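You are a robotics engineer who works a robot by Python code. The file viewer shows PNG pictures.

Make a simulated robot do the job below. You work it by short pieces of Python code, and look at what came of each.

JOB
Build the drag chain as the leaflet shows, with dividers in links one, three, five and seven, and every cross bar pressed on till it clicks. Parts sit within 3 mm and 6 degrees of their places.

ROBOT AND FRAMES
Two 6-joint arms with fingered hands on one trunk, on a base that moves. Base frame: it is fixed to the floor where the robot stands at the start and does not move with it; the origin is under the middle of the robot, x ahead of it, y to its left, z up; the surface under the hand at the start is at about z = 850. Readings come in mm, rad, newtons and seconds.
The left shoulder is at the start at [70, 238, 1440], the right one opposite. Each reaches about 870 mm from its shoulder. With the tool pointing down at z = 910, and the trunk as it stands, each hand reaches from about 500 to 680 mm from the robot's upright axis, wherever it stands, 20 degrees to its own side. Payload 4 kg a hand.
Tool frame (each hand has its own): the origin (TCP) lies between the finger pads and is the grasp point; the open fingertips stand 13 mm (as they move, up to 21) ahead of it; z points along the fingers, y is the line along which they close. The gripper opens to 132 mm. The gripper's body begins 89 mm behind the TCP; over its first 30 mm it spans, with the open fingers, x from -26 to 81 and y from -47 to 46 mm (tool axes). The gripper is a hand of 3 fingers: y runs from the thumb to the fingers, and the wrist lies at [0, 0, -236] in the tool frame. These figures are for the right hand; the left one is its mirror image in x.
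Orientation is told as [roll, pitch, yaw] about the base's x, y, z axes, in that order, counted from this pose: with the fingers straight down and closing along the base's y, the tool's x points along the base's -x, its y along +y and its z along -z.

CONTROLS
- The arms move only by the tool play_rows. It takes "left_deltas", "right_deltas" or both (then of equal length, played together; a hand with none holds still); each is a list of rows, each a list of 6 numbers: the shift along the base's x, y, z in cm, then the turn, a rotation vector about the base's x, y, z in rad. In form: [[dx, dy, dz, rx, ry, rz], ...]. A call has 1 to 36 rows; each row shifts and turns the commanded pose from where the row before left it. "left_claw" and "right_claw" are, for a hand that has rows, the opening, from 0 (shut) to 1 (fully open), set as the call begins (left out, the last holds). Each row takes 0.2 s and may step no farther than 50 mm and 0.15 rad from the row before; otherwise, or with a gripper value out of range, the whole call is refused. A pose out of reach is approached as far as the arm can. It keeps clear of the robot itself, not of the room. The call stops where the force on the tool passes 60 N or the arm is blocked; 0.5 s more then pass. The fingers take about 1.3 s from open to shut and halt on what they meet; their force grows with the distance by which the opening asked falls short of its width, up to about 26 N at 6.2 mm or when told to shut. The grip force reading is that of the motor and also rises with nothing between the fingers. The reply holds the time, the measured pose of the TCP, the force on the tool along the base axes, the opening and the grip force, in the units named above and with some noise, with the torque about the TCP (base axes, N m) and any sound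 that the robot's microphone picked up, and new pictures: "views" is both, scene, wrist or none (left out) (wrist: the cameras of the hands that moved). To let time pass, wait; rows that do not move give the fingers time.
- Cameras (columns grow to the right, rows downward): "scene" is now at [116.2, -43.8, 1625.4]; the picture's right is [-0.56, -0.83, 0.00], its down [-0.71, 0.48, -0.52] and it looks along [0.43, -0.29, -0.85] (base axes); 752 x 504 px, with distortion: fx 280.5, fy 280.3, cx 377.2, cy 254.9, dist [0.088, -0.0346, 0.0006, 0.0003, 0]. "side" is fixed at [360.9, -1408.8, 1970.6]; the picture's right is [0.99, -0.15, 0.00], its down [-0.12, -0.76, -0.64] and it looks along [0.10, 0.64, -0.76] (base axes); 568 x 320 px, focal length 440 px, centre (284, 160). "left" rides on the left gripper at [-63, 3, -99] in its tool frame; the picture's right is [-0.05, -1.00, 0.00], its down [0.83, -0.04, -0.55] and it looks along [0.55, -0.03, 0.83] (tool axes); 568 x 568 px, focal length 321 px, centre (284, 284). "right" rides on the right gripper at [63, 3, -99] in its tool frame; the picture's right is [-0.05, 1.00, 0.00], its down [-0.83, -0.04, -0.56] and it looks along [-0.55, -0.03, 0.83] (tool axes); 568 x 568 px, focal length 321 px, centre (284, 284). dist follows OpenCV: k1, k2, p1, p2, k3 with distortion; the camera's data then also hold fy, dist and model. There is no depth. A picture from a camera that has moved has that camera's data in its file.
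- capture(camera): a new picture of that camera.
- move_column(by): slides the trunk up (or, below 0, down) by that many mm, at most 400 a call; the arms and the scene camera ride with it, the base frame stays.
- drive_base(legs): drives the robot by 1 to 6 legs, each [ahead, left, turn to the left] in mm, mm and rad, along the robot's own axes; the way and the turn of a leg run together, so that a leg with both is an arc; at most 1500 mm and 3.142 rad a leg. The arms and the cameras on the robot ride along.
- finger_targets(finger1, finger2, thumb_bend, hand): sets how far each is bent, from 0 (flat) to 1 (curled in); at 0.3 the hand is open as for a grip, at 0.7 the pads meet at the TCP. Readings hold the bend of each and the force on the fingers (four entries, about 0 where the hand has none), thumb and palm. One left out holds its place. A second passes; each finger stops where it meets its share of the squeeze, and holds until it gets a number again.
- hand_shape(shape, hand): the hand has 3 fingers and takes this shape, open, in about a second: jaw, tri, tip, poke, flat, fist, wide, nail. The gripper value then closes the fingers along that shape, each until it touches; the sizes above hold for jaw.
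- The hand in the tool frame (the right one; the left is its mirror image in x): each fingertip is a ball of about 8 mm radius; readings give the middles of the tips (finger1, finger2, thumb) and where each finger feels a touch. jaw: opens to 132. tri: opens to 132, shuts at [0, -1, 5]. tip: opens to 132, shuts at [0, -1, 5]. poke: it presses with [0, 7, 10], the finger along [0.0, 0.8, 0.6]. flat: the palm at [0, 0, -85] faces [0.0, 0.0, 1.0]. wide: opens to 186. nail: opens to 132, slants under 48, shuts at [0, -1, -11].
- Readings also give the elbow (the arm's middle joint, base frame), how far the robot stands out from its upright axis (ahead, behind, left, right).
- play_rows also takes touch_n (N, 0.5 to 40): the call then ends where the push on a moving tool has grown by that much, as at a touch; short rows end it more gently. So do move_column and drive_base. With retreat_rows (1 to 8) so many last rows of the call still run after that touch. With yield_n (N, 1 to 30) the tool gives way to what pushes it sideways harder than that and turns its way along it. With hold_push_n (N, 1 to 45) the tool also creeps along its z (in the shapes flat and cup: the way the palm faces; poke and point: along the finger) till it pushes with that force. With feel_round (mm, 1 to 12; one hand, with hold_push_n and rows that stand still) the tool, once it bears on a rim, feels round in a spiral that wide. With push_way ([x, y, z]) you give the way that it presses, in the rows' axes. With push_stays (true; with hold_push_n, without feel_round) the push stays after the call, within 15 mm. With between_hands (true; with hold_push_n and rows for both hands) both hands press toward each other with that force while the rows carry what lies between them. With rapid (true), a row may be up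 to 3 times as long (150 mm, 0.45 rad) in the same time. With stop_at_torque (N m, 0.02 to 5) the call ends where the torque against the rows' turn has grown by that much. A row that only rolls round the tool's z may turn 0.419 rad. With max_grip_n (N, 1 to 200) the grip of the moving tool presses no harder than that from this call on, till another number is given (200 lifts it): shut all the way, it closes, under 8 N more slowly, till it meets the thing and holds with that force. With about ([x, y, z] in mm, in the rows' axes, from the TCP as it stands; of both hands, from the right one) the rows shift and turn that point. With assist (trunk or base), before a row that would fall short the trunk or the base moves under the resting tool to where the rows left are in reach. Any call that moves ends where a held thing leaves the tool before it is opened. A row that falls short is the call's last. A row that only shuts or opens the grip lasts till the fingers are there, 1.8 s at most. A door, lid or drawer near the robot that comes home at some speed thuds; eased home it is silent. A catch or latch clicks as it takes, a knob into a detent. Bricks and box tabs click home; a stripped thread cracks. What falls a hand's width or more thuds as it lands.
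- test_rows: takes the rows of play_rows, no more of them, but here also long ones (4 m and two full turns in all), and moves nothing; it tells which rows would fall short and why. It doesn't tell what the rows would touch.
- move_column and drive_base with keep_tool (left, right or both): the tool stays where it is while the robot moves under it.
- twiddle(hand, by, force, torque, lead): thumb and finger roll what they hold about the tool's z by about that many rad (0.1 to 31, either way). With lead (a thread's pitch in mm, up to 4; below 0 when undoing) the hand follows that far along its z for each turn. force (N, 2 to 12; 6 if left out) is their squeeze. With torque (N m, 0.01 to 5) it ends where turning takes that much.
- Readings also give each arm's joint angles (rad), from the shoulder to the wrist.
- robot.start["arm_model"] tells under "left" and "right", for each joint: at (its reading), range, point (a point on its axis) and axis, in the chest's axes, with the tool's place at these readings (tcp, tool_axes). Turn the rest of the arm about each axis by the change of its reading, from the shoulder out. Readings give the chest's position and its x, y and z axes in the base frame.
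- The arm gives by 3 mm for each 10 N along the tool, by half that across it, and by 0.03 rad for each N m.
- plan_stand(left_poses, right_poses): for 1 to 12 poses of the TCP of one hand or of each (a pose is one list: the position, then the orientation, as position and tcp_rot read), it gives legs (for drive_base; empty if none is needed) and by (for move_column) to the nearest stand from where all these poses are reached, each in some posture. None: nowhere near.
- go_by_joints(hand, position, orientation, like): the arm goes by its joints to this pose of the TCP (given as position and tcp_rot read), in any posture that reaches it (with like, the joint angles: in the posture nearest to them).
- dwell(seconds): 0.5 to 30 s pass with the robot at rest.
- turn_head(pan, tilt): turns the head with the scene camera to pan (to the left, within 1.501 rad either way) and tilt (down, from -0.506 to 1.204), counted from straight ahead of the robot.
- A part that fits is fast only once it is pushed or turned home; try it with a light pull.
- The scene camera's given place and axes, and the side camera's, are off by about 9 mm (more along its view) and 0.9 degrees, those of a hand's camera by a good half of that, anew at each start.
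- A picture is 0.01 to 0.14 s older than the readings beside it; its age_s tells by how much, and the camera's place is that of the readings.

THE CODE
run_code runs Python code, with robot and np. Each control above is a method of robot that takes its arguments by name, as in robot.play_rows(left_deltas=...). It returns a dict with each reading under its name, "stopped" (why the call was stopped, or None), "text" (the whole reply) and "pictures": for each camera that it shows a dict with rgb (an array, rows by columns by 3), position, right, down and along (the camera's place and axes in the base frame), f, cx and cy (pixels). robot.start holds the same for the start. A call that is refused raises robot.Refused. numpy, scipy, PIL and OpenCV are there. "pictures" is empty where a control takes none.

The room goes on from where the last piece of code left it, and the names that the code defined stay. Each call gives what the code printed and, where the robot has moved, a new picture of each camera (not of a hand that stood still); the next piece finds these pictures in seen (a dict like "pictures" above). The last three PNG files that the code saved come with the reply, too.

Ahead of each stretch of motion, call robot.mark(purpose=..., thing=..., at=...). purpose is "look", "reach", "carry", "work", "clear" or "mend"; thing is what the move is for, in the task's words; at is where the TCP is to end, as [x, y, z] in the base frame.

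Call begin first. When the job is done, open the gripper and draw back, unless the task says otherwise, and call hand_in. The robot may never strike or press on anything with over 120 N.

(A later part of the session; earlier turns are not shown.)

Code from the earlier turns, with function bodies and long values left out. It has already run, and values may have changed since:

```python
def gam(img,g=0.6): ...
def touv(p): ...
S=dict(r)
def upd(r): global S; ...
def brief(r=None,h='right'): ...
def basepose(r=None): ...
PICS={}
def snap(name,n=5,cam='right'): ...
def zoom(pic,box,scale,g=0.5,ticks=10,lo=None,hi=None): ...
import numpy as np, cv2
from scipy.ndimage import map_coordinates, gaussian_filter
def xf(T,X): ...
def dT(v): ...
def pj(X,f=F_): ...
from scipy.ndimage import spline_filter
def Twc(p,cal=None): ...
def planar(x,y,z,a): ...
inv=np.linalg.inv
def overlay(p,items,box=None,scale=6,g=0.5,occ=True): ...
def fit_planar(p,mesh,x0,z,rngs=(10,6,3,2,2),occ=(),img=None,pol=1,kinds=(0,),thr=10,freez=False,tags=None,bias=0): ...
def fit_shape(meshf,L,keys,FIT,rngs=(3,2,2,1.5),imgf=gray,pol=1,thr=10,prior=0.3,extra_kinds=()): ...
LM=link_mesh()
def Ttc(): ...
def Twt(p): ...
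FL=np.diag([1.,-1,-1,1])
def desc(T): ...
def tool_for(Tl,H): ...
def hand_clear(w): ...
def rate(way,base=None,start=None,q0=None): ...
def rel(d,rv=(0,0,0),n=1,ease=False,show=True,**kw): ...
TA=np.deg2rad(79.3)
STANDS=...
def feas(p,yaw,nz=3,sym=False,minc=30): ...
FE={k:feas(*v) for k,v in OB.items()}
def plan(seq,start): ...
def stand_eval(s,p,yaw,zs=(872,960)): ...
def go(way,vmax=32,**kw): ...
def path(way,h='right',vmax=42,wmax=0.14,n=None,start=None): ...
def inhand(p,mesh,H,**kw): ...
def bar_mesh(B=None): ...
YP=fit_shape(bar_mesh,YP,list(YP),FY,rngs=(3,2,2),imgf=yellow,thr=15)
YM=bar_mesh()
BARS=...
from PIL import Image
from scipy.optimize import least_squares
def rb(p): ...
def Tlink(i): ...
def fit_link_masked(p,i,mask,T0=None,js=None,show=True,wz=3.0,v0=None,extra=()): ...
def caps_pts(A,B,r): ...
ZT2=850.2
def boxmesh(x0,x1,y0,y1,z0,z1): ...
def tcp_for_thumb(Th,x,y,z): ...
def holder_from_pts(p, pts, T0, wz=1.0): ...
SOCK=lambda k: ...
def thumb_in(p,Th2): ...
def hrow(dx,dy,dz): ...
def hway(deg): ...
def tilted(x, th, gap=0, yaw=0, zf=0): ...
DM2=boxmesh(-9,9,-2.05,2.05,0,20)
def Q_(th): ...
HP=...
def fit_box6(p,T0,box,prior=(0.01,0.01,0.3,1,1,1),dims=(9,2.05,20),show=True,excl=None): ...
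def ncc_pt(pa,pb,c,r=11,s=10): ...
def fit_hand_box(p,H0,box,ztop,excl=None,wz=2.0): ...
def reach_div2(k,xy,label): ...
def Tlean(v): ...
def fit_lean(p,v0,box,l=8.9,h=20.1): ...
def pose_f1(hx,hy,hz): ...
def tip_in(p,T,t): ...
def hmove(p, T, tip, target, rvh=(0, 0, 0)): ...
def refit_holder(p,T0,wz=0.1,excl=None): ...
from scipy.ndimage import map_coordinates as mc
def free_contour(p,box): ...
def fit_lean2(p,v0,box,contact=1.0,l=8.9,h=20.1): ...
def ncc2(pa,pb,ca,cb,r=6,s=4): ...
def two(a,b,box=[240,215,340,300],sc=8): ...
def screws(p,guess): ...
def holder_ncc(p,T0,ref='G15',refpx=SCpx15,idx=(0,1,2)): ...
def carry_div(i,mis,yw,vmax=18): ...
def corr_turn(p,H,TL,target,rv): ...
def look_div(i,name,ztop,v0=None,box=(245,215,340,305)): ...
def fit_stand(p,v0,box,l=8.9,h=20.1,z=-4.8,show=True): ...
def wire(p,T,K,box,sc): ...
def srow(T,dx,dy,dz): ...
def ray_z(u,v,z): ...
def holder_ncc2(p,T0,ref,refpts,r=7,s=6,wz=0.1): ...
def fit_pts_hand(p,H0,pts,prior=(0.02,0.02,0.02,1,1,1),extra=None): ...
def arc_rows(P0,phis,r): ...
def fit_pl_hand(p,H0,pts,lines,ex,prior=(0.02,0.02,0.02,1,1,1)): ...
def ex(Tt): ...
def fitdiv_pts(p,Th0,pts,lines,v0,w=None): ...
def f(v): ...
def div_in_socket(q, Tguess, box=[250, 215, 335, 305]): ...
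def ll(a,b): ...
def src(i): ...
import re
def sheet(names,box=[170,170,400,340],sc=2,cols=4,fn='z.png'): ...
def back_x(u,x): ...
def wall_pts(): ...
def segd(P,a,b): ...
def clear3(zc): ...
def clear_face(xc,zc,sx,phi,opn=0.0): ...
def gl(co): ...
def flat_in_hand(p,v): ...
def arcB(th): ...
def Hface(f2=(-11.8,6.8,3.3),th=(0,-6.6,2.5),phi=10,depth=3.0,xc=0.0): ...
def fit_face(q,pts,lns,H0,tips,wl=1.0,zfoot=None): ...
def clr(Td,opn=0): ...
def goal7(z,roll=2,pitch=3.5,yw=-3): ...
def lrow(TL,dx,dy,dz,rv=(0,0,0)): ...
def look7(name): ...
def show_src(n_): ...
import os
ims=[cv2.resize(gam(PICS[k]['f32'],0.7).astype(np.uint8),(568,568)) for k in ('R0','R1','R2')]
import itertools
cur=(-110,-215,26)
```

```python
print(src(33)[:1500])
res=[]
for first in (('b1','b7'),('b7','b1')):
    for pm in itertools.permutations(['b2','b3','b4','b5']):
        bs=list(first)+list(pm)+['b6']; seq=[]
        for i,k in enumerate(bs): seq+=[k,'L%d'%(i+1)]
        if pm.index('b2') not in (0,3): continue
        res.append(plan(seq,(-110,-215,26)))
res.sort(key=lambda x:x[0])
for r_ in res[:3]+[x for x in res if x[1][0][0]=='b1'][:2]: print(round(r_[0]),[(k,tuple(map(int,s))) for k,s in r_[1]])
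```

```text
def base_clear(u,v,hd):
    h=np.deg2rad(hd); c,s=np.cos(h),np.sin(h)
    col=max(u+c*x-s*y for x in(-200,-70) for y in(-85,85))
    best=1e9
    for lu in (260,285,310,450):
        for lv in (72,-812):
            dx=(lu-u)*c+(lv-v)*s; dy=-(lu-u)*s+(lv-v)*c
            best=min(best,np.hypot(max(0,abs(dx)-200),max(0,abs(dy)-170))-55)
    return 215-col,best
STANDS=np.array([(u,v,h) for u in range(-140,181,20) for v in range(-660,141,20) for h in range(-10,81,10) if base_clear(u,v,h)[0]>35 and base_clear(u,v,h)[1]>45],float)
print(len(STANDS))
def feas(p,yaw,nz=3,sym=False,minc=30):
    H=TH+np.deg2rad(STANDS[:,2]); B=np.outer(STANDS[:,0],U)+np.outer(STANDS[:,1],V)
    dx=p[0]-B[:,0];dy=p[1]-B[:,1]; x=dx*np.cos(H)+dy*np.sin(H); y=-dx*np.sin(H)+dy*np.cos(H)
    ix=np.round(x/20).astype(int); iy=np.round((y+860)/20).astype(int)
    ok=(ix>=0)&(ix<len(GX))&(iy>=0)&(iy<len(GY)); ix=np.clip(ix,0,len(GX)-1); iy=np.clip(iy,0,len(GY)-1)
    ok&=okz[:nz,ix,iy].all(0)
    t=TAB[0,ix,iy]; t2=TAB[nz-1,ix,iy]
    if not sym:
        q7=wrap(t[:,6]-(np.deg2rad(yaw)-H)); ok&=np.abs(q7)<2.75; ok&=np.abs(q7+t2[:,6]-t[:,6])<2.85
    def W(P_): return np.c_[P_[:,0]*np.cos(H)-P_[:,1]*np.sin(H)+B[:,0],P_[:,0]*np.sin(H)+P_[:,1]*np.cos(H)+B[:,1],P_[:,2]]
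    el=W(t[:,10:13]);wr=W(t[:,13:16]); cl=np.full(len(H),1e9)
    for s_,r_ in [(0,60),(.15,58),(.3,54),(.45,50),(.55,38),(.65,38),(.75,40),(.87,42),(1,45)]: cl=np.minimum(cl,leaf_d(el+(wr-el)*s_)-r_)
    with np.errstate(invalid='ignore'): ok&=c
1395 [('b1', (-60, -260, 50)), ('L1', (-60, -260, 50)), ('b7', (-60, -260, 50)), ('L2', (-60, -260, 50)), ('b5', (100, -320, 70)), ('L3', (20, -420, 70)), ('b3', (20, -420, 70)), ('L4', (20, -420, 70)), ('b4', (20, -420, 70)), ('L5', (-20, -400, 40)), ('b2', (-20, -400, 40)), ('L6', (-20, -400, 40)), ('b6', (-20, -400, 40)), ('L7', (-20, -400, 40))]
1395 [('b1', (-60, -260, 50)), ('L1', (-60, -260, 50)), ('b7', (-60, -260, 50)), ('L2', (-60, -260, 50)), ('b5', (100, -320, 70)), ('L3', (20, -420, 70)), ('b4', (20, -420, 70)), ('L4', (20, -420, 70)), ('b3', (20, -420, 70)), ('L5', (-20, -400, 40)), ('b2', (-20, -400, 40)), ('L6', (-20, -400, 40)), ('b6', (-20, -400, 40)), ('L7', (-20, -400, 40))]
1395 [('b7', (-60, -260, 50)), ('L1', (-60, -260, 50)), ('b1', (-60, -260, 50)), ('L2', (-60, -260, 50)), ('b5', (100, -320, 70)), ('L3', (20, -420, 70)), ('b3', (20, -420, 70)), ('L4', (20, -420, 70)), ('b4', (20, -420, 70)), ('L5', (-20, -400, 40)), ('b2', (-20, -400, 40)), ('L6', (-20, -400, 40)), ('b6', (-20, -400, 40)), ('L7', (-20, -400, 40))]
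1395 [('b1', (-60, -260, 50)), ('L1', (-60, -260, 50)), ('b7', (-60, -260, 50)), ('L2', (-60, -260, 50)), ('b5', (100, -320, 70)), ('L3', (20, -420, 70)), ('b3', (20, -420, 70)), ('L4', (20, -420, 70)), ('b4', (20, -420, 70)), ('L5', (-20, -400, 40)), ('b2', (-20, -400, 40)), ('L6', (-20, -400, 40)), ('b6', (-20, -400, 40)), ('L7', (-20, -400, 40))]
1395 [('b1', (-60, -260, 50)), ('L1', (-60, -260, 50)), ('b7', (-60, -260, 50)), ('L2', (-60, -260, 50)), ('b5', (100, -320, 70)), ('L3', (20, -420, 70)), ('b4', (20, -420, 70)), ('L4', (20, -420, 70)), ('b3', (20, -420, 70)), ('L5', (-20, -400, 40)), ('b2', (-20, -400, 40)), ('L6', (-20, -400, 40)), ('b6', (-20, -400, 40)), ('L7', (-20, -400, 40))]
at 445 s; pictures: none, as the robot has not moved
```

```python
for n_ in ['bar_mesh','yellow','fit_planar','fit_shape','fit6','inhand','samples','search','rb','gray']: show_src(n_)
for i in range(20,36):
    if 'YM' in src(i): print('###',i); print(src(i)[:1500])
```

```text
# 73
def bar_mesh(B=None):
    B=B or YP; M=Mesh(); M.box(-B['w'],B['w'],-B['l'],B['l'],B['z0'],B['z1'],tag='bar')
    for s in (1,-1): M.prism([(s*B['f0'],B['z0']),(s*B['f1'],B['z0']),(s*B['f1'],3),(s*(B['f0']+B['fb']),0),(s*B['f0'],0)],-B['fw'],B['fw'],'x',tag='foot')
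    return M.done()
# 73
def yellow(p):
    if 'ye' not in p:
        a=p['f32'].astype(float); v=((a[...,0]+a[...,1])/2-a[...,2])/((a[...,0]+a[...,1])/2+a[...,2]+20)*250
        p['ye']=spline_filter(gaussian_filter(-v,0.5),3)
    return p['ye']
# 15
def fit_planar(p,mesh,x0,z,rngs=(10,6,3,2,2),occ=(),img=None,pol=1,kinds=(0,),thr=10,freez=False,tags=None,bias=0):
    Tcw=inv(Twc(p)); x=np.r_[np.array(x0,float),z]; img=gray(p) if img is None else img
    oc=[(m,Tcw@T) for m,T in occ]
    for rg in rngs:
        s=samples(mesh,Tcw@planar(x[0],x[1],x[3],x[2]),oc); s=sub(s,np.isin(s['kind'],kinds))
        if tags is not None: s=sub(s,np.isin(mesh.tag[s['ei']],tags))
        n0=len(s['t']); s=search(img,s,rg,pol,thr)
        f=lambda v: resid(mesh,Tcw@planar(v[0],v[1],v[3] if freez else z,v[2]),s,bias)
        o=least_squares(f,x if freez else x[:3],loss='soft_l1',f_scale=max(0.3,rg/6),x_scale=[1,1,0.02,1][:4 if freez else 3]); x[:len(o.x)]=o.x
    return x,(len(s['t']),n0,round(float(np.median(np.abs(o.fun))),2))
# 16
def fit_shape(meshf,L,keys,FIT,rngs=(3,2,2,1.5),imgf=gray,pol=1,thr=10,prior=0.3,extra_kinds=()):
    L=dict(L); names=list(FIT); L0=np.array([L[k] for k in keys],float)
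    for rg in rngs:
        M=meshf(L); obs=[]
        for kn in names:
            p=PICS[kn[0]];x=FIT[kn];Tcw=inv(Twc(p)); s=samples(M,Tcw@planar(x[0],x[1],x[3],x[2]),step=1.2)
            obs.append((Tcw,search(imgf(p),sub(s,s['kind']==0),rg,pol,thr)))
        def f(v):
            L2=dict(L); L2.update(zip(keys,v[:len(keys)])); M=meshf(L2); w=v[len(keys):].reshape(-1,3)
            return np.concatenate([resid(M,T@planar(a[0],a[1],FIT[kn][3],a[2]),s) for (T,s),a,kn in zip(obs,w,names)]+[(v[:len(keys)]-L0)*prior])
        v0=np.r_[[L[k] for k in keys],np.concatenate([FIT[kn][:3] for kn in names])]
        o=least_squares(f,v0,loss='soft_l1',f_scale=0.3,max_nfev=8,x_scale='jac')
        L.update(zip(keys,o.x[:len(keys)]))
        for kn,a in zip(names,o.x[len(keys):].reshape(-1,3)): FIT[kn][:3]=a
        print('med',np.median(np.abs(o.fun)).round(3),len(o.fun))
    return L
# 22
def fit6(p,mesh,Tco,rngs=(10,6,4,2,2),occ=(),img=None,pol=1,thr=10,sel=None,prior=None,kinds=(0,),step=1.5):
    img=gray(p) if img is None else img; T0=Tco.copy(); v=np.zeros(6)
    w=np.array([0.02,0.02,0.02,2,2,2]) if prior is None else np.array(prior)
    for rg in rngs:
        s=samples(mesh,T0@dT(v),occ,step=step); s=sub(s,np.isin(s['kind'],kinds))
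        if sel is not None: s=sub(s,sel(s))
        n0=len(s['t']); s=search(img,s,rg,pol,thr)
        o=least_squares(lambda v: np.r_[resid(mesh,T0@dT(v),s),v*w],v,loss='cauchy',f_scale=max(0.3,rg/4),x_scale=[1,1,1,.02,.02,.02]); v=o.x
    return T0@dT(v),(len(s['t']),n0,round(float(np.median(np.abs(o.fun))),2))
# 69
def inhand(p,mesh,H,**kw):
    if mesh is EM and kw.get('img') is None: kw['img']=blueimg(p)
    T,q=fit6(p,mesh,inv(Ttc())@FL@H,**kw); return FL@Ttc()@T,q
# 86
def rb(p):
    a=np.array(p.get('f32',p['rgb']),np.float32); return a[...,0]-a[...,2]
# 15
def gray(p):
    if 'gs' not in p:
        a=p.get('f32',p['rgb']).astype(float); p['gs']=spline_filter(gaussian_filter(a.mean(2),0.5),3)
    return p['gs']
at 445 s; pictures: none, as the robot has not moved
```

```python
def rbimg(p):
    if 'rbs' not in p: p['rbs']=spline_filter(gaussian_filter(-rb(p).astype(float),0.5),3)
    return p['rbs']
FB={}
for k,b in (('N11','b1'),('F2','b1'),('F3','b1'),('F5','b1'),('F9','b1'),('N13','b1'),('N23','b6'),('N0','b6')):
    q=PICS[k]; x,qq=fit_planar(q,YM,BARS[b],ZT2,rngs=(10,6,3,2,2),img=rbimg(q),thr=6); print(k,x.round(2),qq); FB[(k,b)]=x
ims=[overlay(PICS[k],[(YM,planar(x[0],x[1],x[3],x[2]))],scale=5) for (k,b),x in FB.items()]
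Hm=max(i.shape[0] for i in ims); ims=[np.pad(i,((0,Hm-i.shape[0]),(0,0),(0,0))) for i in ims]
r1,r2=np.hstack(ims[:3]),np.hstack(ims[3:]); Wm=max(r1.shape[1],r2.shape[1])
Image.fromarray(np.vstack([np.pad(r,((0,0),(0,Wm-r.shape[1]),(0,0))) for r in (r1,r2)]).astype(np.uint8)).save('z.png')
```

```text
N11 [ 387.99 -487.7     0.58  850.2 ] (121, 138, 0.55)
F2 [ 386.96 -486.03    0.56  850.2 ] (105, 125, 0.46)
F3 [ 386.05 -485.71    0.57  850.2 ] (126, 126, 0.53)
F5 [ 387.37 -487.67    0.56  850.2 ] (122, 154, 0.64)
F9 [ 388.72 -487.31    0.55  850.2 ] (103, 146, 0.51)
N13 [ 388.05 -487.43    0.54  850.2 ] (73, 186, 0.72)
N23 [ 448.92 -895.59   -0.41  850.2 ] (71, 71, 0.48)
N0 [ 448.73 -894.39   -0.41  850.2 ] (72, 72, 0.36)
at 445 s; pictures: none, as the robot has not moved
```

```python
FB2={k:FB[k].copy() for k in [('N11','b1'),('F2','b1'),('F3','b1'),('F9','b1'),('N23','b6'),('N0','b6')]}
YP2=fit_shape(bar_mesh,YP,['l','w','z0','z1','f0','f1','fw','fb'],FB2,imgf=rbimg,thr=6,rngs=(2.5,2,1.5,1.5))
print({k:round(float(v),2) for k,v in YP2.items()}); print({k:v.round(2).tolist() for k,v in FB2.items()})
YM2=bar_mesh(YP2)
ims=[]
for (k,b),x in FB2.items():
    c=pj(xf(inv(Twc(PICS[k])),np.array([[x[0],x[1],857]])))[0].round().astype(int); c=np.clip(c,62,505)
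    ims.append(overlay(PICS[k],[(YM2,planar(x[0],x[1],x[3],x[2]))],box=[c[0]-60,c[1]-55,c[0]+60,c[1]+55],scale=5))
Image.fromarray(np.vstack([np.hstack(ims[:3]),np.hstack(ims[3:])]).astype(np.uint8)).save('z.png')
```

```text
med 0.082 1027
med 0.088 1056
med 0.089 1049
med 0.089 1048
{'l': 28.14, 'w': 7.64, 'z0': 5.13, 'z1': 13.23, 'f0': 16.47, 'f1': 19.85, 'fw': 8.01, 'fb': 3.11}
{('N11', 'b1'): [387.97, -487.4, 0.57, 850.2], ('F2', 'b1'): [386.53, -485.53, 0.57, 850.2], ('F3', 'b1'): [386.16, -485.74, 0.57, 850.2], ('F9', 'b1'): [388.06, -486.91, 0.57, 850.2], ('N23', 'b6'): [448.88, -895.15, -0.4, 850.2], ('N0', 'b6'): [448.69, -894.08, -0.39, 850.2]}
at 445 s; pictures: z.png
```

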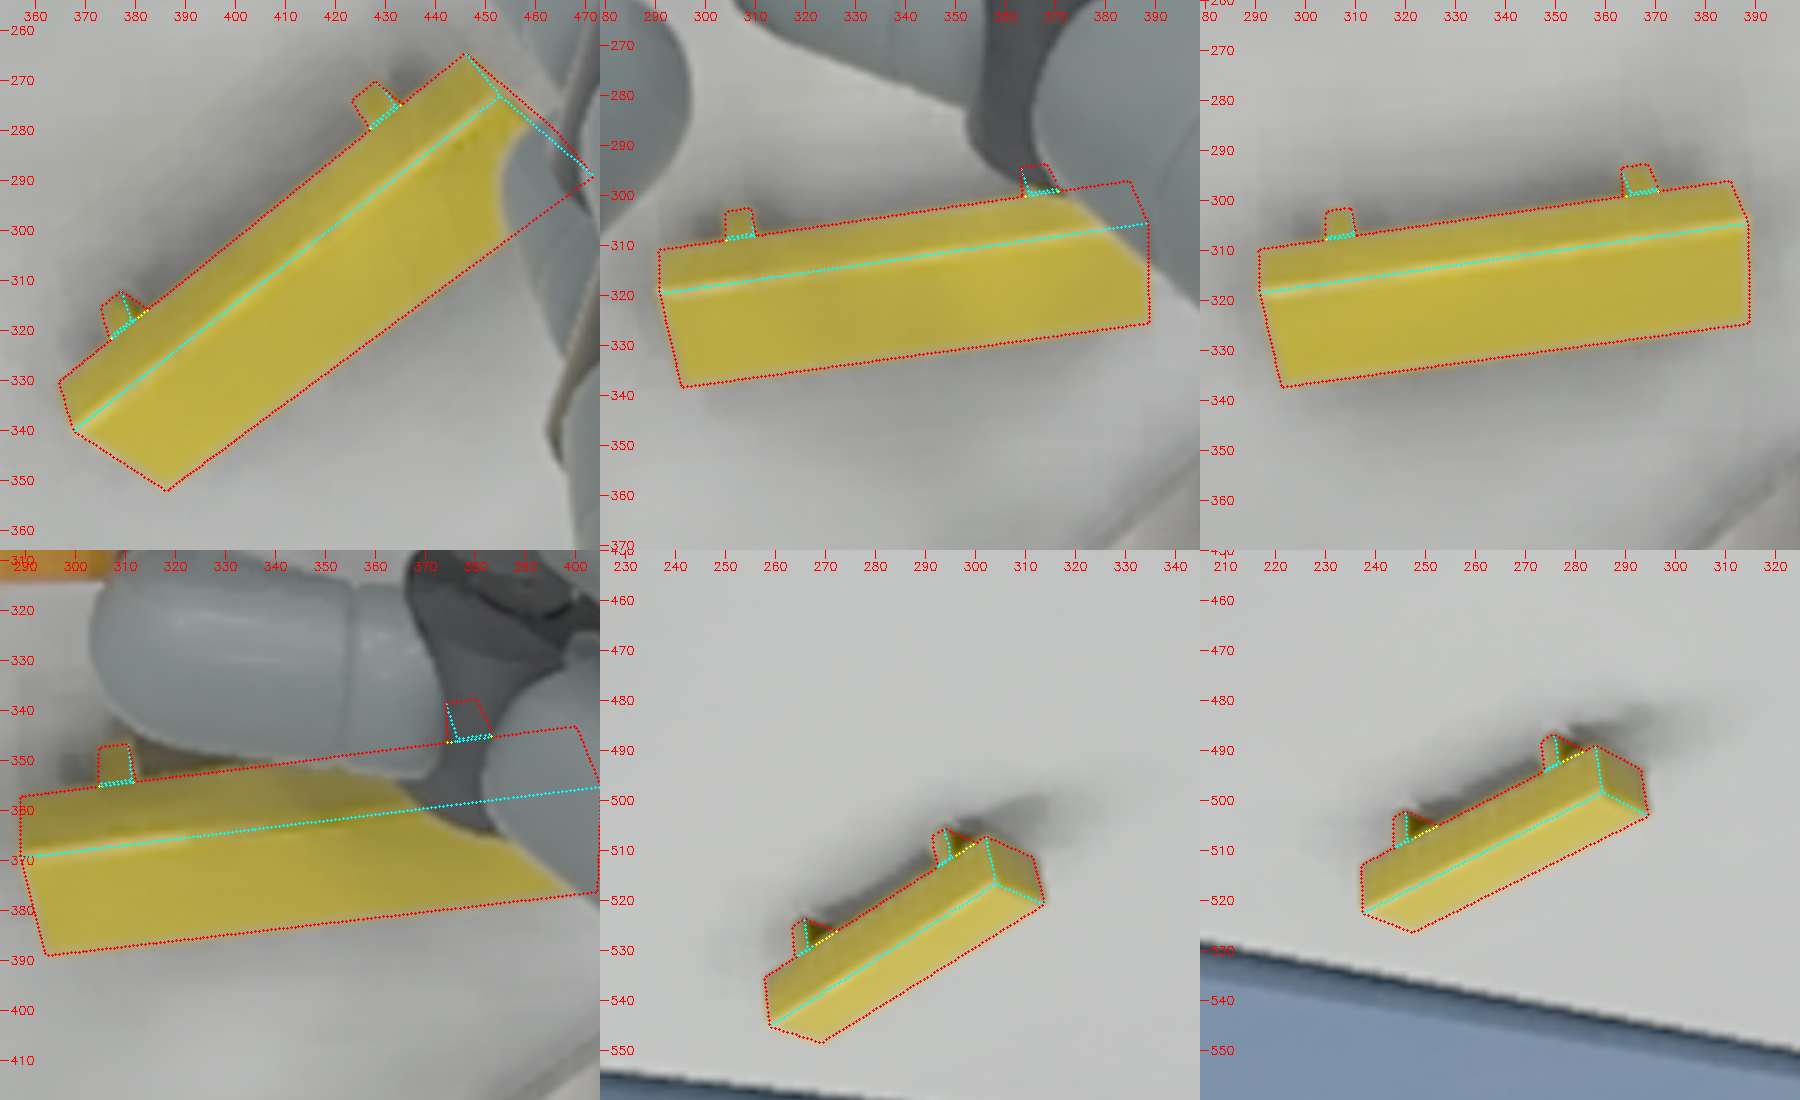

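```python
YP=dict(YP2); YP['fw']=YP['w']; YM=bar_mesh(YP)
HP_OPEN=HP.copy()
HP_NARROW=np.array([[0,25,3,22],[0,-25,3,10],[0,48,-45,26],[0,-48,-45,16],[0,0,0,30],[0,0,-105,52],[55,25,-105,30],[55,-25,-105,30],[63,3,-110,32],[0,0,-160,52],[0,0,-236,58]],float)
BP={'b1':(387.5,-487.0,0.57),'b6':(448.8,-894.6,-0.40)}
HB0=dT([0,0,0,np.deg2rad(1.0),0,0])@planar(0,0.5,-15.0,-np.pi/2)
print(desc(HB0))
gb=tool_for(planar(*BP['b1'][:2],ZT2,BP['b1'][2]),HB0); print(gb.round(3), xf(inv(HB0)@FL,np.array([[12,15,5],[0,-16,4.]])).round(1))
p0=np.r_[S['right_position'],S['right_tcp_rot']]
way=[p0+[0,0,26,0,0,0],[235,-575,921,0.06,0.01,-1.02],[300,-535,915,0,0,-1.0]]
print(rate(way))
robot.mark(purpose='clear',thing='divider in link seven',at=[300,-535,915])
rel([-0.3,0.2,14],n=2)
go(way,vmax=30,check=True)
upd(robot.hand_shape(shape='jaw',hand='right')); brief()
p=snap('Y0',6)
x,qq=fit_planar(p,YM,BP['b1'],ZT2,rngs=(10,6,3,2,2),img=rbimg(p),thr=6); print(x.round(2),qq)
```

```text
[  0.     0.76 -14.99   0.     1.   -90.  ]
[ 387.92 -486.73  865.2     0.02    0.     -1.  ] [[ 15.6  12.   10.3]
 [-15.4   0.   10.7]]
{'n': 5, 'err': 0.2, 'q1': -0.86, 'q2': (0.7, 1.08), 'q4': (1.63, 1.79), 'q6': -1.34, 'q7': (-0.26, -0.05), 'arm': 202, 'hand': 68}
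t445.7 pos [195.7, -597.7, 899.2] rot [0.133, 0.026, -1.032] F [0.7, 1.5, 0.8] M [0.02, 0.01, -0.01] w 73.6 gf 0.1 ff [0.0, 0.0, 0.1, 0.1, 0.0, 0.1] stop None ["right joints allow a turn about the tool's z of: [2.967, -2.793]"]
t447.6 pos [299.3, -533.8, 914.9] rot [0.0, 0.001, -0.998] F [0.7, 0.0, -0.5] M [0.01, 0.02, 0.0] w 75.0 gf 0.1 ff [0.0, 0.0, 0.0, 0.0, 0.1, 0.0] stop None ["right joints allow a turn about the tool's z of: [3.142, -2.618]"]
t448.5 pos [300.4, -533.4, 915.2] rot [0.0, 0.0, -0.998] F [-1.0, -0.6, 0.3] M [-0.01, 0.0, 0.01] w 131.7 gf 0.1 ff [0.1, 0.0, 0.0, 0.1, 0.0, 0.1] stop None []
[ 387.46 -487.73    0.57  850.2 ] (103, 144, 0.12)
at 448 s; pictures: scene, right, side
```

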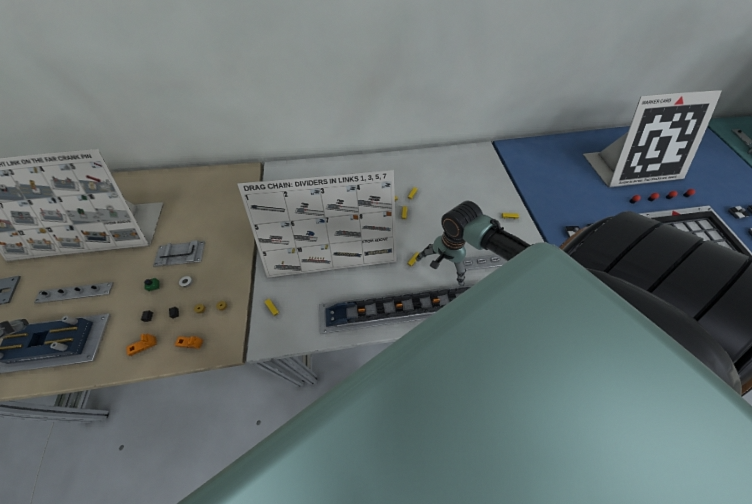

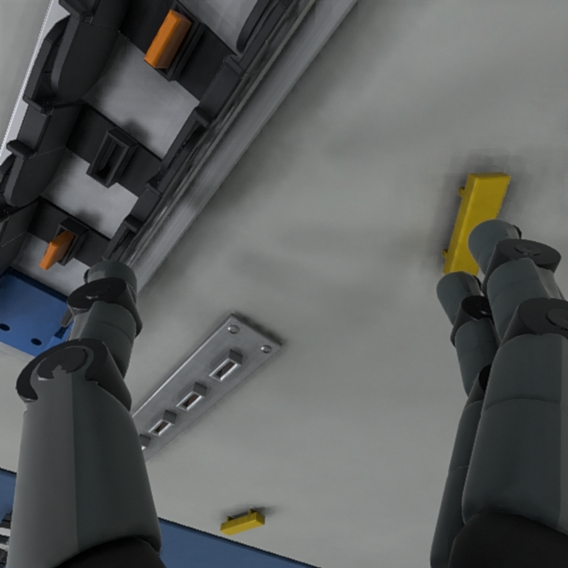

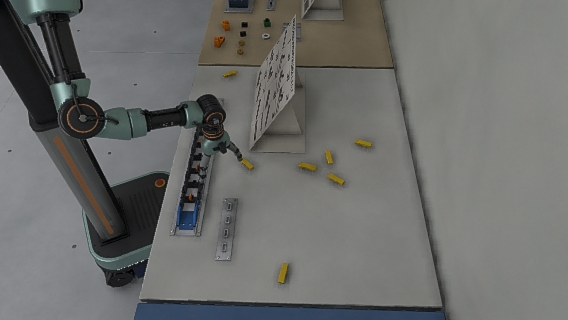

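```python
TL=fit_link_masked(p,7,np.zeros((568,568),bool),wz=0.7,v0=[-4.0,1.0,0,0,0,0])
Image.fromarray(overlay(p,[(LM,TL),(DM2,TL@planar(0,0,3,0))],box=[0,180,130,290],scale=8).astype(np.uint8)).save('y.png')
HP=HP_NARROW
def bar_in_hand(p,H,mask=None,prior=(.02,.02,.3,60,60,2),rngs=(8,5,3,2,1.5)):
    sel=None
    if mask is not None:
        def sel(s):
            q=np.clip(s['p'].round().astype(int),0,567); return ~mask[q[:,1],q[:,0]]
    Hn,q=inhand(p,YM,H,img=rbimg(p),thr=6,rngs=rngs,prior=list(prior),sel=sel,step=1.0); print('bar in hand',desc(Hn),q); return Hn
gb=tool_for(planar(x[0],x[1],ZT2,x[2]),HB0)
way=[[345,-510,903,0.01,0,-1.0],gb+[-3,-2,22,0,0,0],gb]
print(rate(way))
robot.mark(purpose='reach',thing='cross bar for link one',at=list(map(float,gb[:3])))
go(way,claw=0.26,vmax=17,check=True,max_grip_n=200); print(S['right_fingertips'],S.get('right_touch'))
p=snap('Y1',6); Hn=bar_in_hand(p,HB0)
Image.fromarray(overlay(p,[(YM,Twt(p)@FL@Hn)],box=[190,160,390,360],scale=5).astype(np.uint8)).save('z.png')
```

```text
link 7 [-4.36  1.48  0.9  -0.01  0.    0.22] 220 282 0.11
{'n': 3, 'err': 0.1, 'q1': -0.28, 'q2': (0.43, 0.7), 'q4': (1.17, 1.63), 'q6': -1.39, 'q7': (-0.46, -0.26), 'arm': 94, 'hand': -2}
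t450.9 pos [386.7, -486.8, 864.9] rot [0.021, 0.0, -1.006] F [-0.3, -0.4, -0.2] M [-0.01, 0.0, 0.01] w 33.4 gf 0.1 ff [0.0, 0.0, 0.0, 0.0, 0.0, 0.0] stop None ["right joints allow a turn about the tool's z of: [3.316, -2.443]"]
[[12.1, 24.4, 5.0], [-11.2, 24.4, 5.0], [0.2, -25.8, 3.6]] None
bar in hand [  2.97   3.33 -12.03   3.74   1.18 -89.88] (346, 346, 0.14)
at 451 s; pictures: scene, right, side, y.png, z.png
```

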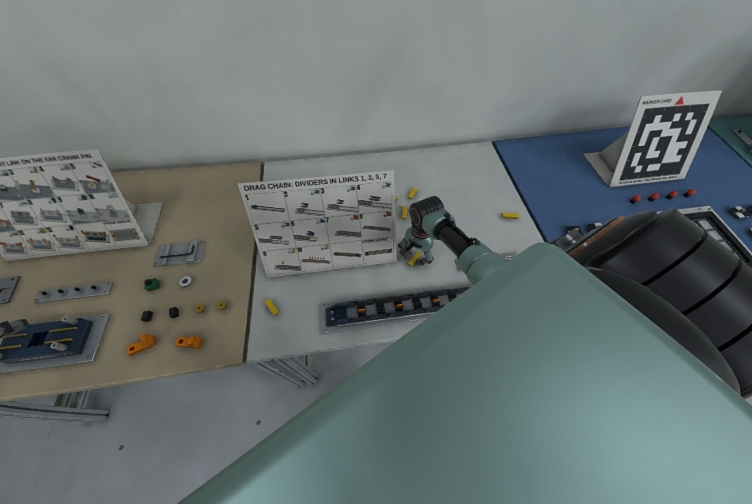

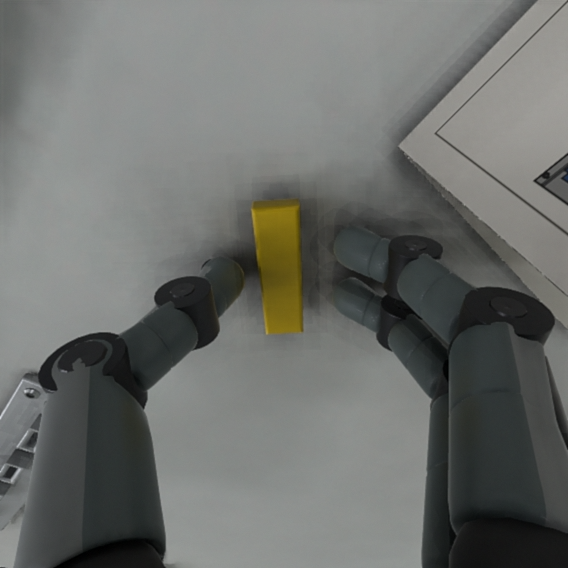

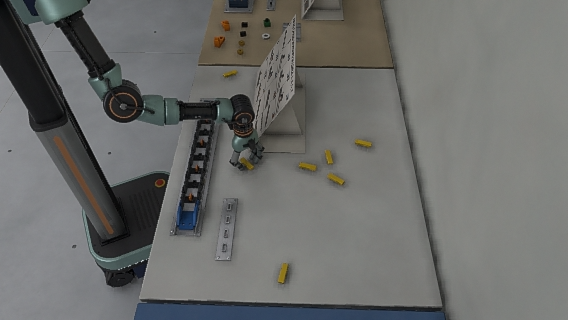

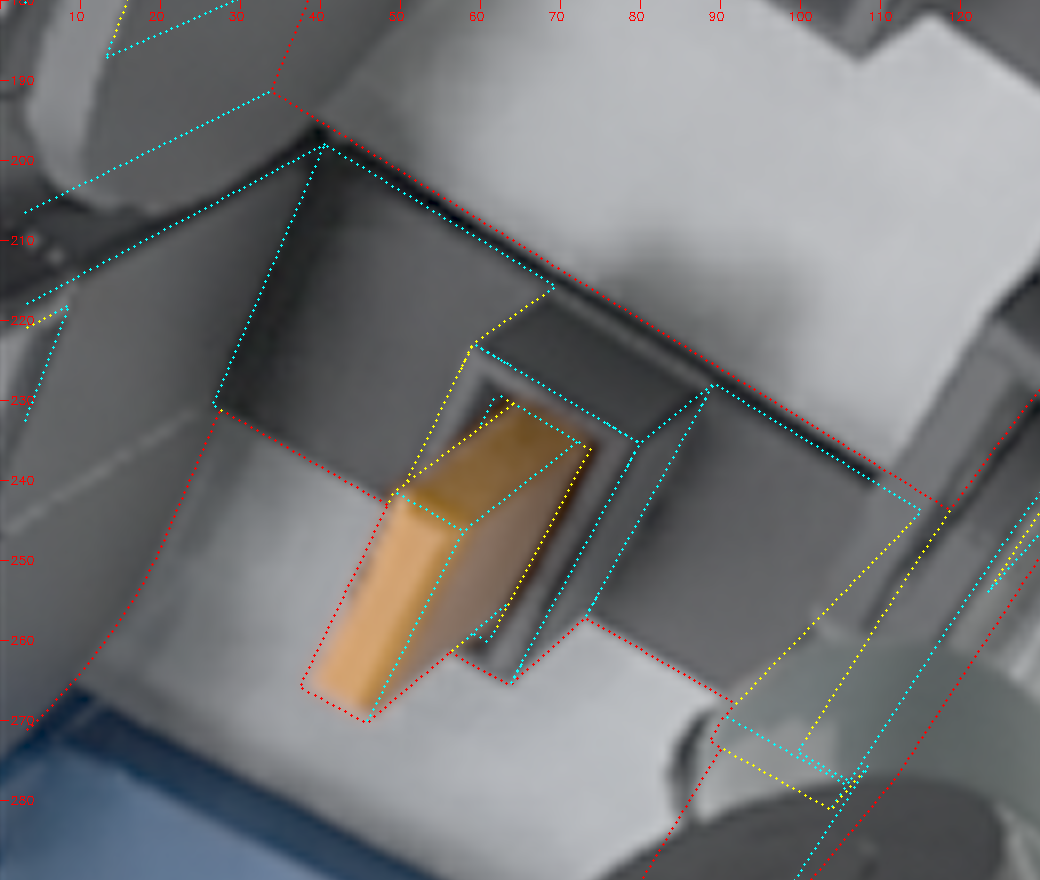

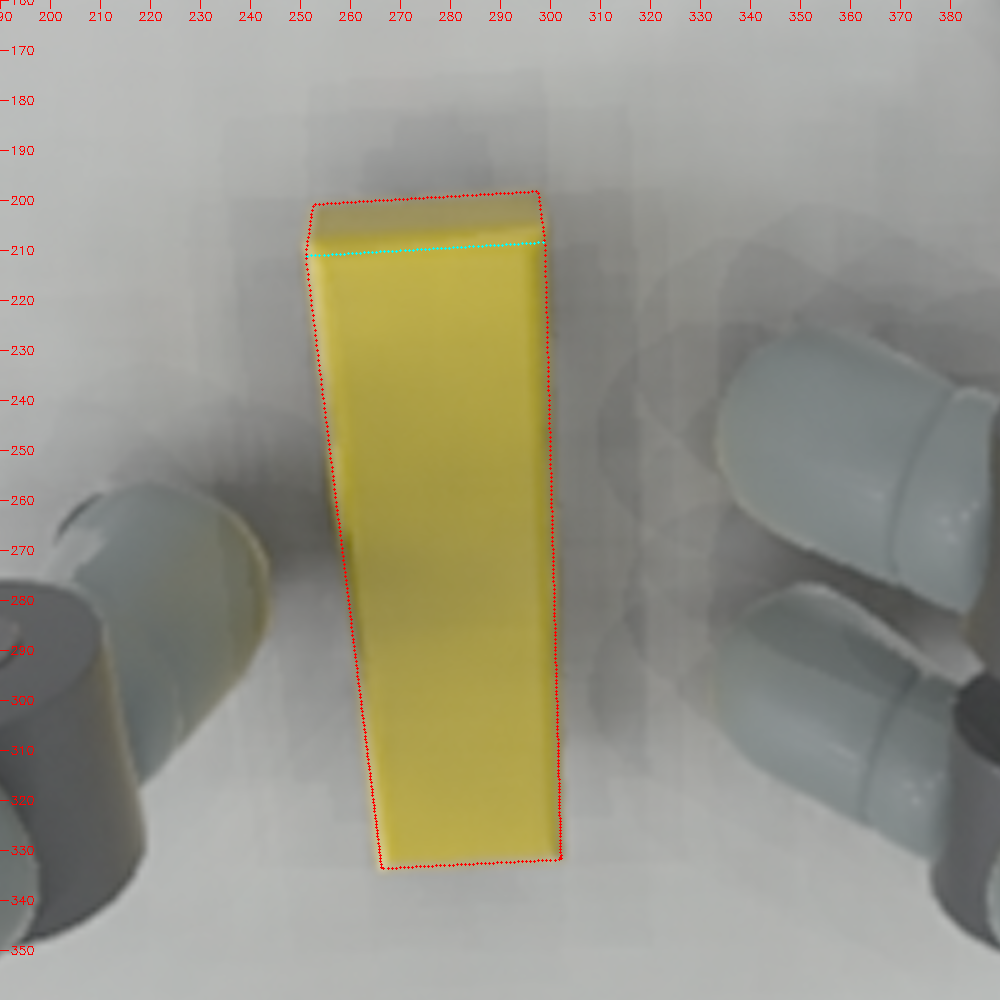

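```python
for fz in (False,True):
    x2,qq=fit_planar(p,YM,x[:3],ZT2,rngs=(6,3,2,1.5),img=rbimg(p),thr=6,freez=fz); print(x2.round(2),qq,desc(FL@inv(Twt(p))@planar(x2[0],x2[1],x2[3],x2[2])))
for k,b in (('N11','b1'),('F3','b1'),('F9','b1'),('Y0','b1')):
    x2,qq=fit_planar(PICS[k],YM,x[:3],ZT2,rngs=(6,3,2,1.5),img=rbimg(PICS[k]),thr=6,freez=True); print(k,x2.round(2),qq)
a=p['f32']
for r_ in (230,270,310): print(r_,rb(p)[r_,248:266].round(0).tolist(),rb(p)[r_,294:308].round(0).tolist())
print(a[192:216,275].round(0).tolist()); print(a[326:340,284].round(0).tolist())
```

```text
[ 386.14 -489.96    0.55  850.2 ] (152, 170, 0.69) [  0.37   3.41 -16.33   0.03   1.11 -90.38]
[ 385.25 -488.52    0.56  854.81] (157, 172, 0.13) [  2.06   3.31 -11.72   0.04   1.11 -89.82]
N11 [ 388.21 -487.38    0.57  849.94] (128, 143, 0.08)
F3 [ 386.2  -485.71    0.57  850.14] (127, 127, 0.07)
F9 [ 386.14 -487.77    0.57  851.89] (103, 154, 0.08)
Y0 [ 386.75 -487.77    0.57  851.29] (104, 145, 0.08)
230 [3.0, 3.0, 2.0, 5.0, 17.0, 44.0, 81.0, 107.0, 118.0, 119.0, 115.0, 111.0, 108.0, 108.0, 108.0, 108.0, 108.0, 108.0] [109.0, 108.0, 104.0, 95.0, 79.0, 57.0, 34.0, 16.0, 7.0, 4.0, 4.0, 4.0, 4.0, 4.0]
270 [4.0, 4.0, 3.0, 3.0, 3.0, 4.0, 4.0, 5.0, 6.0, 13.0, 24.0, 40.0, 57.0, 70.0, 74.0, 74.0, 73.0, 73.0] [85.0, 85.0, 85.0, 84.0, 82.0, 75.0, 59.0, 38.0, 19.0, 9.0, 6.0, 5.0, 5.0, 6.0]
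310 [1.0, 1.0, 1.0, 1.0, 1.0, 1.0, 1.0, 1.0, 1.0, 2.0, 2.0, 2.0, 2.0, 6.0, 25.0, 57.0, 89.0, 105.0] [102.0, 102.0, 102.0, 101.0, 100.0, 98.0, 90.0, 71.0, 43.0, 18.0, 6.0, 3.0, 3.0, 3.0]
[[89.0, 90.0, 88.0], [86.0, 87.0, 86.0], [84.0, 85.0, 84.0], [82.0, 83.0, 82.0], [80.0, 81.0, 79.0], [78.0, 79.0, 77.0], [79.0, 78.0, 72.0], [87.0, 82.0, 66.0], [88.0, 79.0, 49.0], [91.0, 80.0, 39.0], [94.0, 82.0, 36.0], [94.0, 82.0, 35.0], [96.0, 83.0, 34.0], [99.0, 85.0, 30.0], [104.0, 88.0, 20.0], [115.0, 96.0, 16.0], [127.0, 106.0, 17.0], [141.0, 118.0, 22.0], [144.0, 120.0, 19.0], [144.0, 120.0, 16.0], [147.0, 124.0, 20.0], [145.0, 122.0, 21.0], [143.0, 121.0, 21.0], [142.0, 120.0, 21.0]]
[[134.0, 114.0, 23.0], [135.0, 115.0, 23.0], [136.0, 115.0, 23.0], [136.0, 115.0, 23.0], [136.0, 116.0, 24.0], [134.0, 115.0, 31.0], [129.0, 113.0, 50.0], [118.0, 108.0, 72.0], [109.0, 106.0, 92.0], [108.0, 109.0, 104.0], [108.0, 111.0, 108.0], [108.0, 111.0, 108.0], [110.0, 112.0, 109.0], [111.0, 114.0, 111.0]]
at 451 s; pictures: none, as the robot has not moved
```

```python
from scipy.spatial import ConvexHull
BB=dict(w=7.9,l=28.2,z0=5.1,z1=13.2,r=0.9)
def bb_corners(B): return np.array([[sx*(B['w']-B['r']),sy*(B['l']-B['r']),z] for sx in (-1,1) for sy in (-1,1) for z in (B['z0']+B['r'],B['z1']-B['r'])])
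def bb_obs(p,T,B,rg,mask=None,step=1.5,thr=7,img=None):
    img=rbimg(p) if img is None else img
    X=xf(T,bb_corners(B)); q=pj(X); hv=ConvexHull(q).vertices; cen=q.mean(0); out=[]
    for a,b in zip(hv,np.roll(hv,-1)):
        Lp=np.linalg.norm(q[b]-q[a]); n_=int(Lp/step)
        if n_<3: continue
        t_=np.linspace(0,1,n_+1); P3=X[a]+(X[b]-X[a])*t_[:,None]; u=pj(P3); e=(q[b]-q[a])/Lp; nn=np.array([e[1],-e[0]]); nn*=np.sign((u[0]-cen)@nn)
        u=u+nn*(B['r']*321/P3[:,2])[:,None]; s_=np.arange(-rg,rg+0.01,0.2)
        G=u[:,None,:]+s_[None,:,None]*nn; f_=lambda Z: mc(img,[Z[...,1],Z[...,0]],order=3,prefilter=False,mode='nearest')
        g_=f_(G+0.5*nn)-f_(G-0.5*nn); j=g_.argmax(1); ok=(g_.max(1)>thr)&(j>0)&(j<len(s_)-1); j=np.clip(j,1,len(s_)-2); I=np.arange(len(j))
        y0,y1,y2=g_[I,j-1],g_[I,j],g_[I,j+1]; off=s_[j]+0.2*0.5*(y0-y2)/np.minimum(-1e-6,y0-2*y1+y2); W_=u+off[:,None]*nn
        if mask is not None: k_=np.clip(u.round().astype(int),0,567); ok&=~mask[k_[:,1],k_[:,0]]
        ok&=(W_>2).all(1)&(W_<565).all(1)
        out+=[(a,b,t_[i],W_[i,0],W_[i,1],nn[0],nn[1]) for i in np.where(ok)[0]]
    return np.array(out)
def bb_res(T,B,O):
    X=xf(T,bb_corners(B)); q=pj(X); a,b=O[:,0].astype(int),O[:,1].astype(int); e=q[b]-q[a]; e/=np.linalg.norm(e,axis=1)[:,None]; nn=np.c_[e[:,1],-e[:,0]]; nn*=np.sign((nn*O[:,5:7]).sum(1))[:,None]
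    dep=X[a,2]+(X[b,2]-X[a,2])*O[:,2]; rho=np.sqrt(1+(((O[:,3:5]-284)*nn).sum(1)/321)**2)
    return ((O[:,3:5]-q[a])*nn).sum(1)-B['r']*321/dep*rho
def rob(r,fs): return np.sign(r)*fs*np.sqrt(np.log1p((r/fs)**2))
VW={k:np.array(v[:3]) for k,v in [('N11',[388,-487.4,.57]),('F3',[386.2,-485.7,.57]),('F2',[386.5,-485.5,.57]),('F9',[388,-487,.57]),('Y0',[387.4,-487.7,.57]),('Y1',[386.1,-490,.56]),('N23',[448.9,-895.1,-.4]),('N0',[448.7,-894.1,-.39])]}
keys=['w','l','z0','z1','r']; dz=np.zeros(len(VW))
for rg in (3,2,1.5):
    Tc_=[inv(Twc(PICS[k])) for k in VW]; OB_=[bb_obs(PICS[k],T_c@planar(v[0],v[1],ZT2+z_,v[2]),BB,rg) for (k,v),T_c,z_ in zip(VW.items(),Tc_,dz)]
    def f(v):
        B=dict(zip(keys,v[:5])); w_=v[5:].reshape(-1,4)
        return np.concatenate([rob(bb_res(T_c@planar(a[0],a[1],ZT2+a[3],a[2]),B,O),0.3) for T_c,a,O in zip(Tc_,w_,OB_)]+[w_[:,3]*0.7,[(B['z0']-5.1)*5]])
    o=least_squares(f,np.r_[[BB[k] for k in keys],np.c_[np.array(list(VW.values())),dz].ravel()],x_scale='jac',max_nfev=15)
    BB=dict(zip(keys,o.x[:5])); w_=o.x[5:].reshape(-1,4); dz=w_[:,3]; VW=dict(zip(VW,w_[:,:3]))
    print({k:round(float(v),2) for k,v in BB.items()},dz.round(1),np.median(np.abs(o.fun)).round(3))
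v=VW['Y1']; print(desc(FL@inv(Twt(p))@planar(v[0],v[1],ZT2+dz[5],v[2])))
```

```text
{'w': 7.99, 'l': 28.36, 'z0': 5.11, 'z1': 13.62, 'r': 0.93} [-0.5 -0.7 -0.4  0.9 -0.2  0.8  0.6 -0.1] 0.068
{'w': 7.98, 'l': 28.37, 'z0': 5.11, 'z1': 13.61, 'r': 0.92} [-0.5 -0.7 -0.4  1.  -0.2  0.8  0.6 -0.1] 0.067
{'w': 7.98, 'l': 28.37, 'z0': 5.11, 'z1': 13.59, 'r': 0.9} [-0.5 -0.7 -0.4  1.  -0.2  0.8  0.6 -0.1] 0.067
[  0.75   3.54 -15.5    0.04   1.11 -89.8 ]
at 451 s; pictures: none, as the robot has not moved
```

```python
def fit_bar(p,T0,w,mask=None,rngs=(8,5,3,2,1.5)):
    # T0: bar in the camera's frame; w: weights that hold the six degrees near T0
    v=np.zeros(6); w=np.array(w,float)
    for rg in rngs:
        O=bb_obs(p,T0@dT(v),BB,rg,mask); fs=max(0.3,rg/4)
        o=least_squares(lambda v: np.r_[rob(bb_res(T0@dT(v),BB,O),fs),v*w],v,x_scale=[1,1,1,.02,.02,.02]); v=o.x
    return T0@dT(v),(len(O),round(float(np.median(np.abs(o.fun[:len(O)]))),2)),O
def bar_on_table(p,x,wz=0.7,mask=None,rngs=(8,5,3,2,1.5)):
    T,q,O=fit_bar(p,inv(Twc(p))@planar(x[0],x[1],ZT2,x[2]),[.01,.01,wz,3000,3000,.5],mask,rngs); T=Twc(p)@T
    print('bar',desc(T),q,'in hand',desc(FL@inv(Twt(p))@T)); return T
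def bar_held(p,H,mask=None,w=(.02,.02,1.0,60,60,1),rngs=(5,3,2,1.5)):
    T,q,O=fit_bar(p,inv(Ttc())@FL@H,w,mask,rngs); H=FL@Ttc()@T; print('held',desc(H),q); return H,O
def bar_show(p,T,O,box=(215,175,345,350),sc=5.5):
    im=zoom(p,list(box),sc)
    for a in O: cv2.circle(im,tuple(((a[3:5]-box[:2])*sc).round().astype(int).tolist()),1,(255,0,0) ,-1)
    return im
Tb=bar_on_table(p,VW['Y1']); Hn=FL@inv(Twt(p))@Tb
d=Tb[:3,3]-(Twt(p)@FL@HB0)[:3,3]; print(d)
rel([d[0],d[1],0],right_claw=0.0)
upd(robot.play_rows(right_deltas=[[0]*6],right_claw=0.0)); brief(); print(S['right_fingertips'],S.get('right_touch'))
p=snap('Y2',6)
Image.fromarray(zoom(p,[180,170,400,370],5).astype(np.uint8)).save('z.png')
```

```text
bar [ 385.81 -489.71  851.03    0.      0.     32.37] (223, 0.1) in hand [  0.75   3.54 -15.5    0.04   1.11 -89.8 ]
[-2.74 -0.84 -0.57]
t451.6 pos [385.4, -488.0, 866.9] rot [0.02, 0.0, -1.006] F [-0.2, 0.6, -0.1] M [0.01, -0.03, -0.04] w 19.3 gf 0.2 ff [0.0, 0.0, 0.1, 0.0, 0.0, 0.1] stop None ["right joints allow a turn about the tool's z of: [3.316, -2.443]"]
t452.5 pos [385.7, -488.1, 866.8] rot [0.02, 0.0, -1.006] F [0.4, -1.3, -0.6] M [0.03, 0.02, 0.0] w 11.6 gf 26.6 ff [12.7, 12.8, 0.0, 0.1, 25.4, 0.0] stop None ["right joints allow a turn about the tool's z of: [3.316, -2.443]"]
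[[12.0, 13.2, 5.1], [-12.2, 13.7, 5.7], [-0.2, -13.3, 4.2]] [[11.0, 7.9, 5.2], [-11.6, 7.6, 5.2], [-0.3, -8.5, 3.4]]
at 452 s; pictures: scene, right, side, z.png
```

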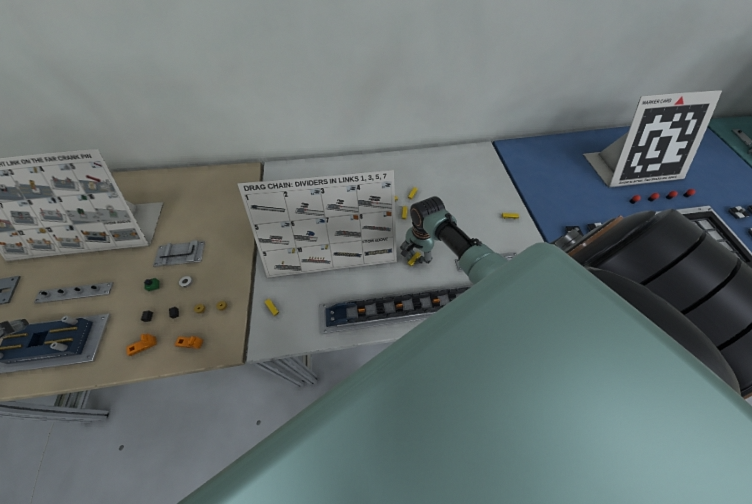

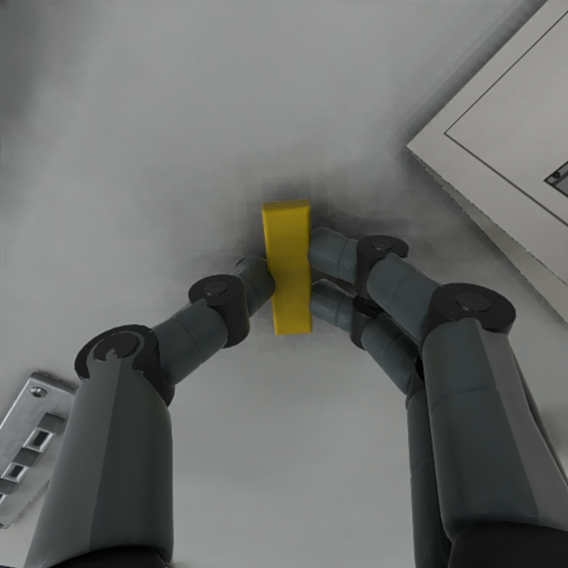

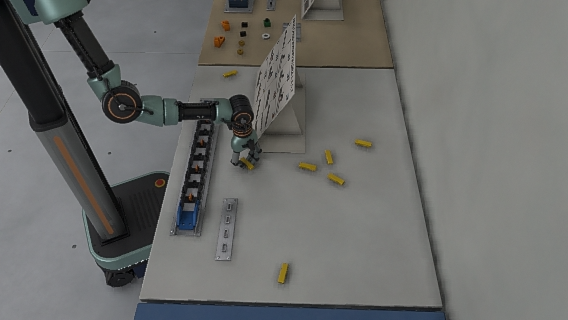

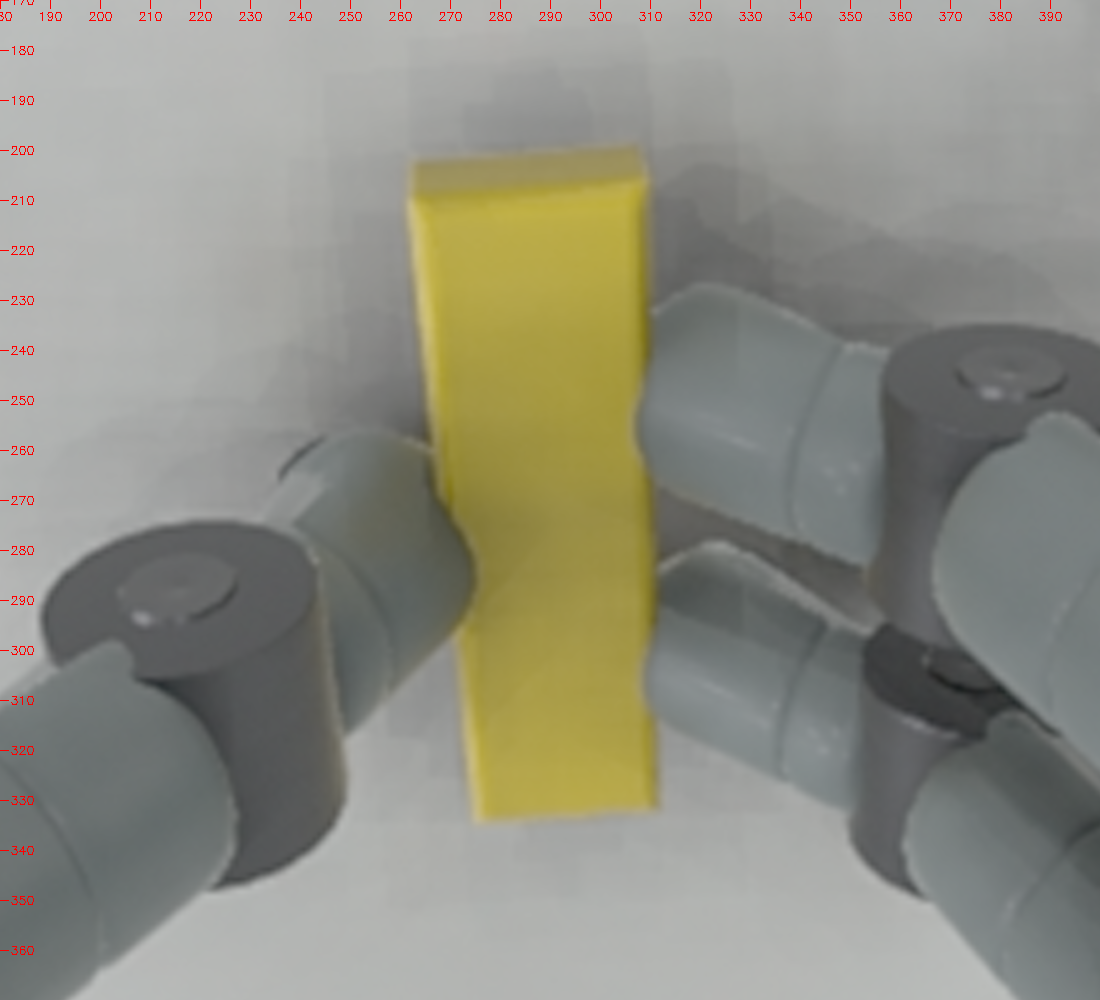

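```python
def polymask(P):
    m=np.zeros((568,568),np.uint8)
    for a in P: cv2.fillPoly(m,[np.array(a,np.int32)],1)
    return m.astype(bool)
THUMBP=[(232,263),(248,252),(268,255),(280,283),(276,300),(253,320),(253,335),(238,350),(222,353),(185,385),(174,410),(174,568),(25,568),(60,450),(76,372),(73,345),(100,322),(140,323),(160,318),(185,300),(185,283),(208,271),(230,270)]
FINGP=[(304,230),(320,223),(350,236),(360,235),(385,231),(408,240),(412,258),(440,282),(480,280),(517,300),(519,320),(510,335),(540,420),(568,490),(568,568),(408,568),(403,400),(392,378),(362,350),(347,336),(320,320),(304,314)]
BMASK=polymask([THUMBP,FINGP])
Hn[1,3]=0; Hb,O=bar_held(p,Hn,BMASK,rngs=(8,5,3,2,1.5))
print(xf(inv(Hb)@FL,np.array(S['right_fingertips'])).round(1))
ZS=23.5-5.1
def bar_goal(i,z,v0=(-3.8,0.8)): return Tlink(i)@planar(v0[0],v0[1],z,0)
g=tool_for(bar_goal(1,ZS),Hb); gh=g+[0,0,17,0,0,0]; print(g.round(3))
p0=np.r_[S['right_position'],S['right_tcp_rot']]
way=[p0+[-8,-5,22,0,0,0],np.r_[335,-470,922,p0[3:]*0.8+g[3:]*0.2],np.r_[280,-330,925,g[3:]],gh+[0,-8,12,0,0,0],gh]
print(rate(way), [int(hand_clear(w)) for w in path(way,vmax=15)[1]])
```

```text
held [  0.25  -0.02 -15.53   0.1    1.49 -89.31] (127, 0.08)
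[[ 13.   11.6  10.8]
 [ 13.3 -12.6  10.2]
 [-13.6  -0.3  11. ]]
[ 266.79 -270.47  889.63    0.03   -0.     -0.2 ]
{'n': 11, 'err': 0.1, 'q1': -0.16, 'q2': (-0.14, 0.51), 'q4': (1.19, 1.79), 'q6': -1.62, 'q7': (-1.12, -0.39), 'arm': 98, 'hand': -1} [-1, 1, 6, 13, 23, 34, 45, 53, 61, 70, 79, 87, 93, 99, 105, 110, 116, 122, 127, 132, 136, 134, 132]
at 452 s; pictures: none, as the robot has not moved
```

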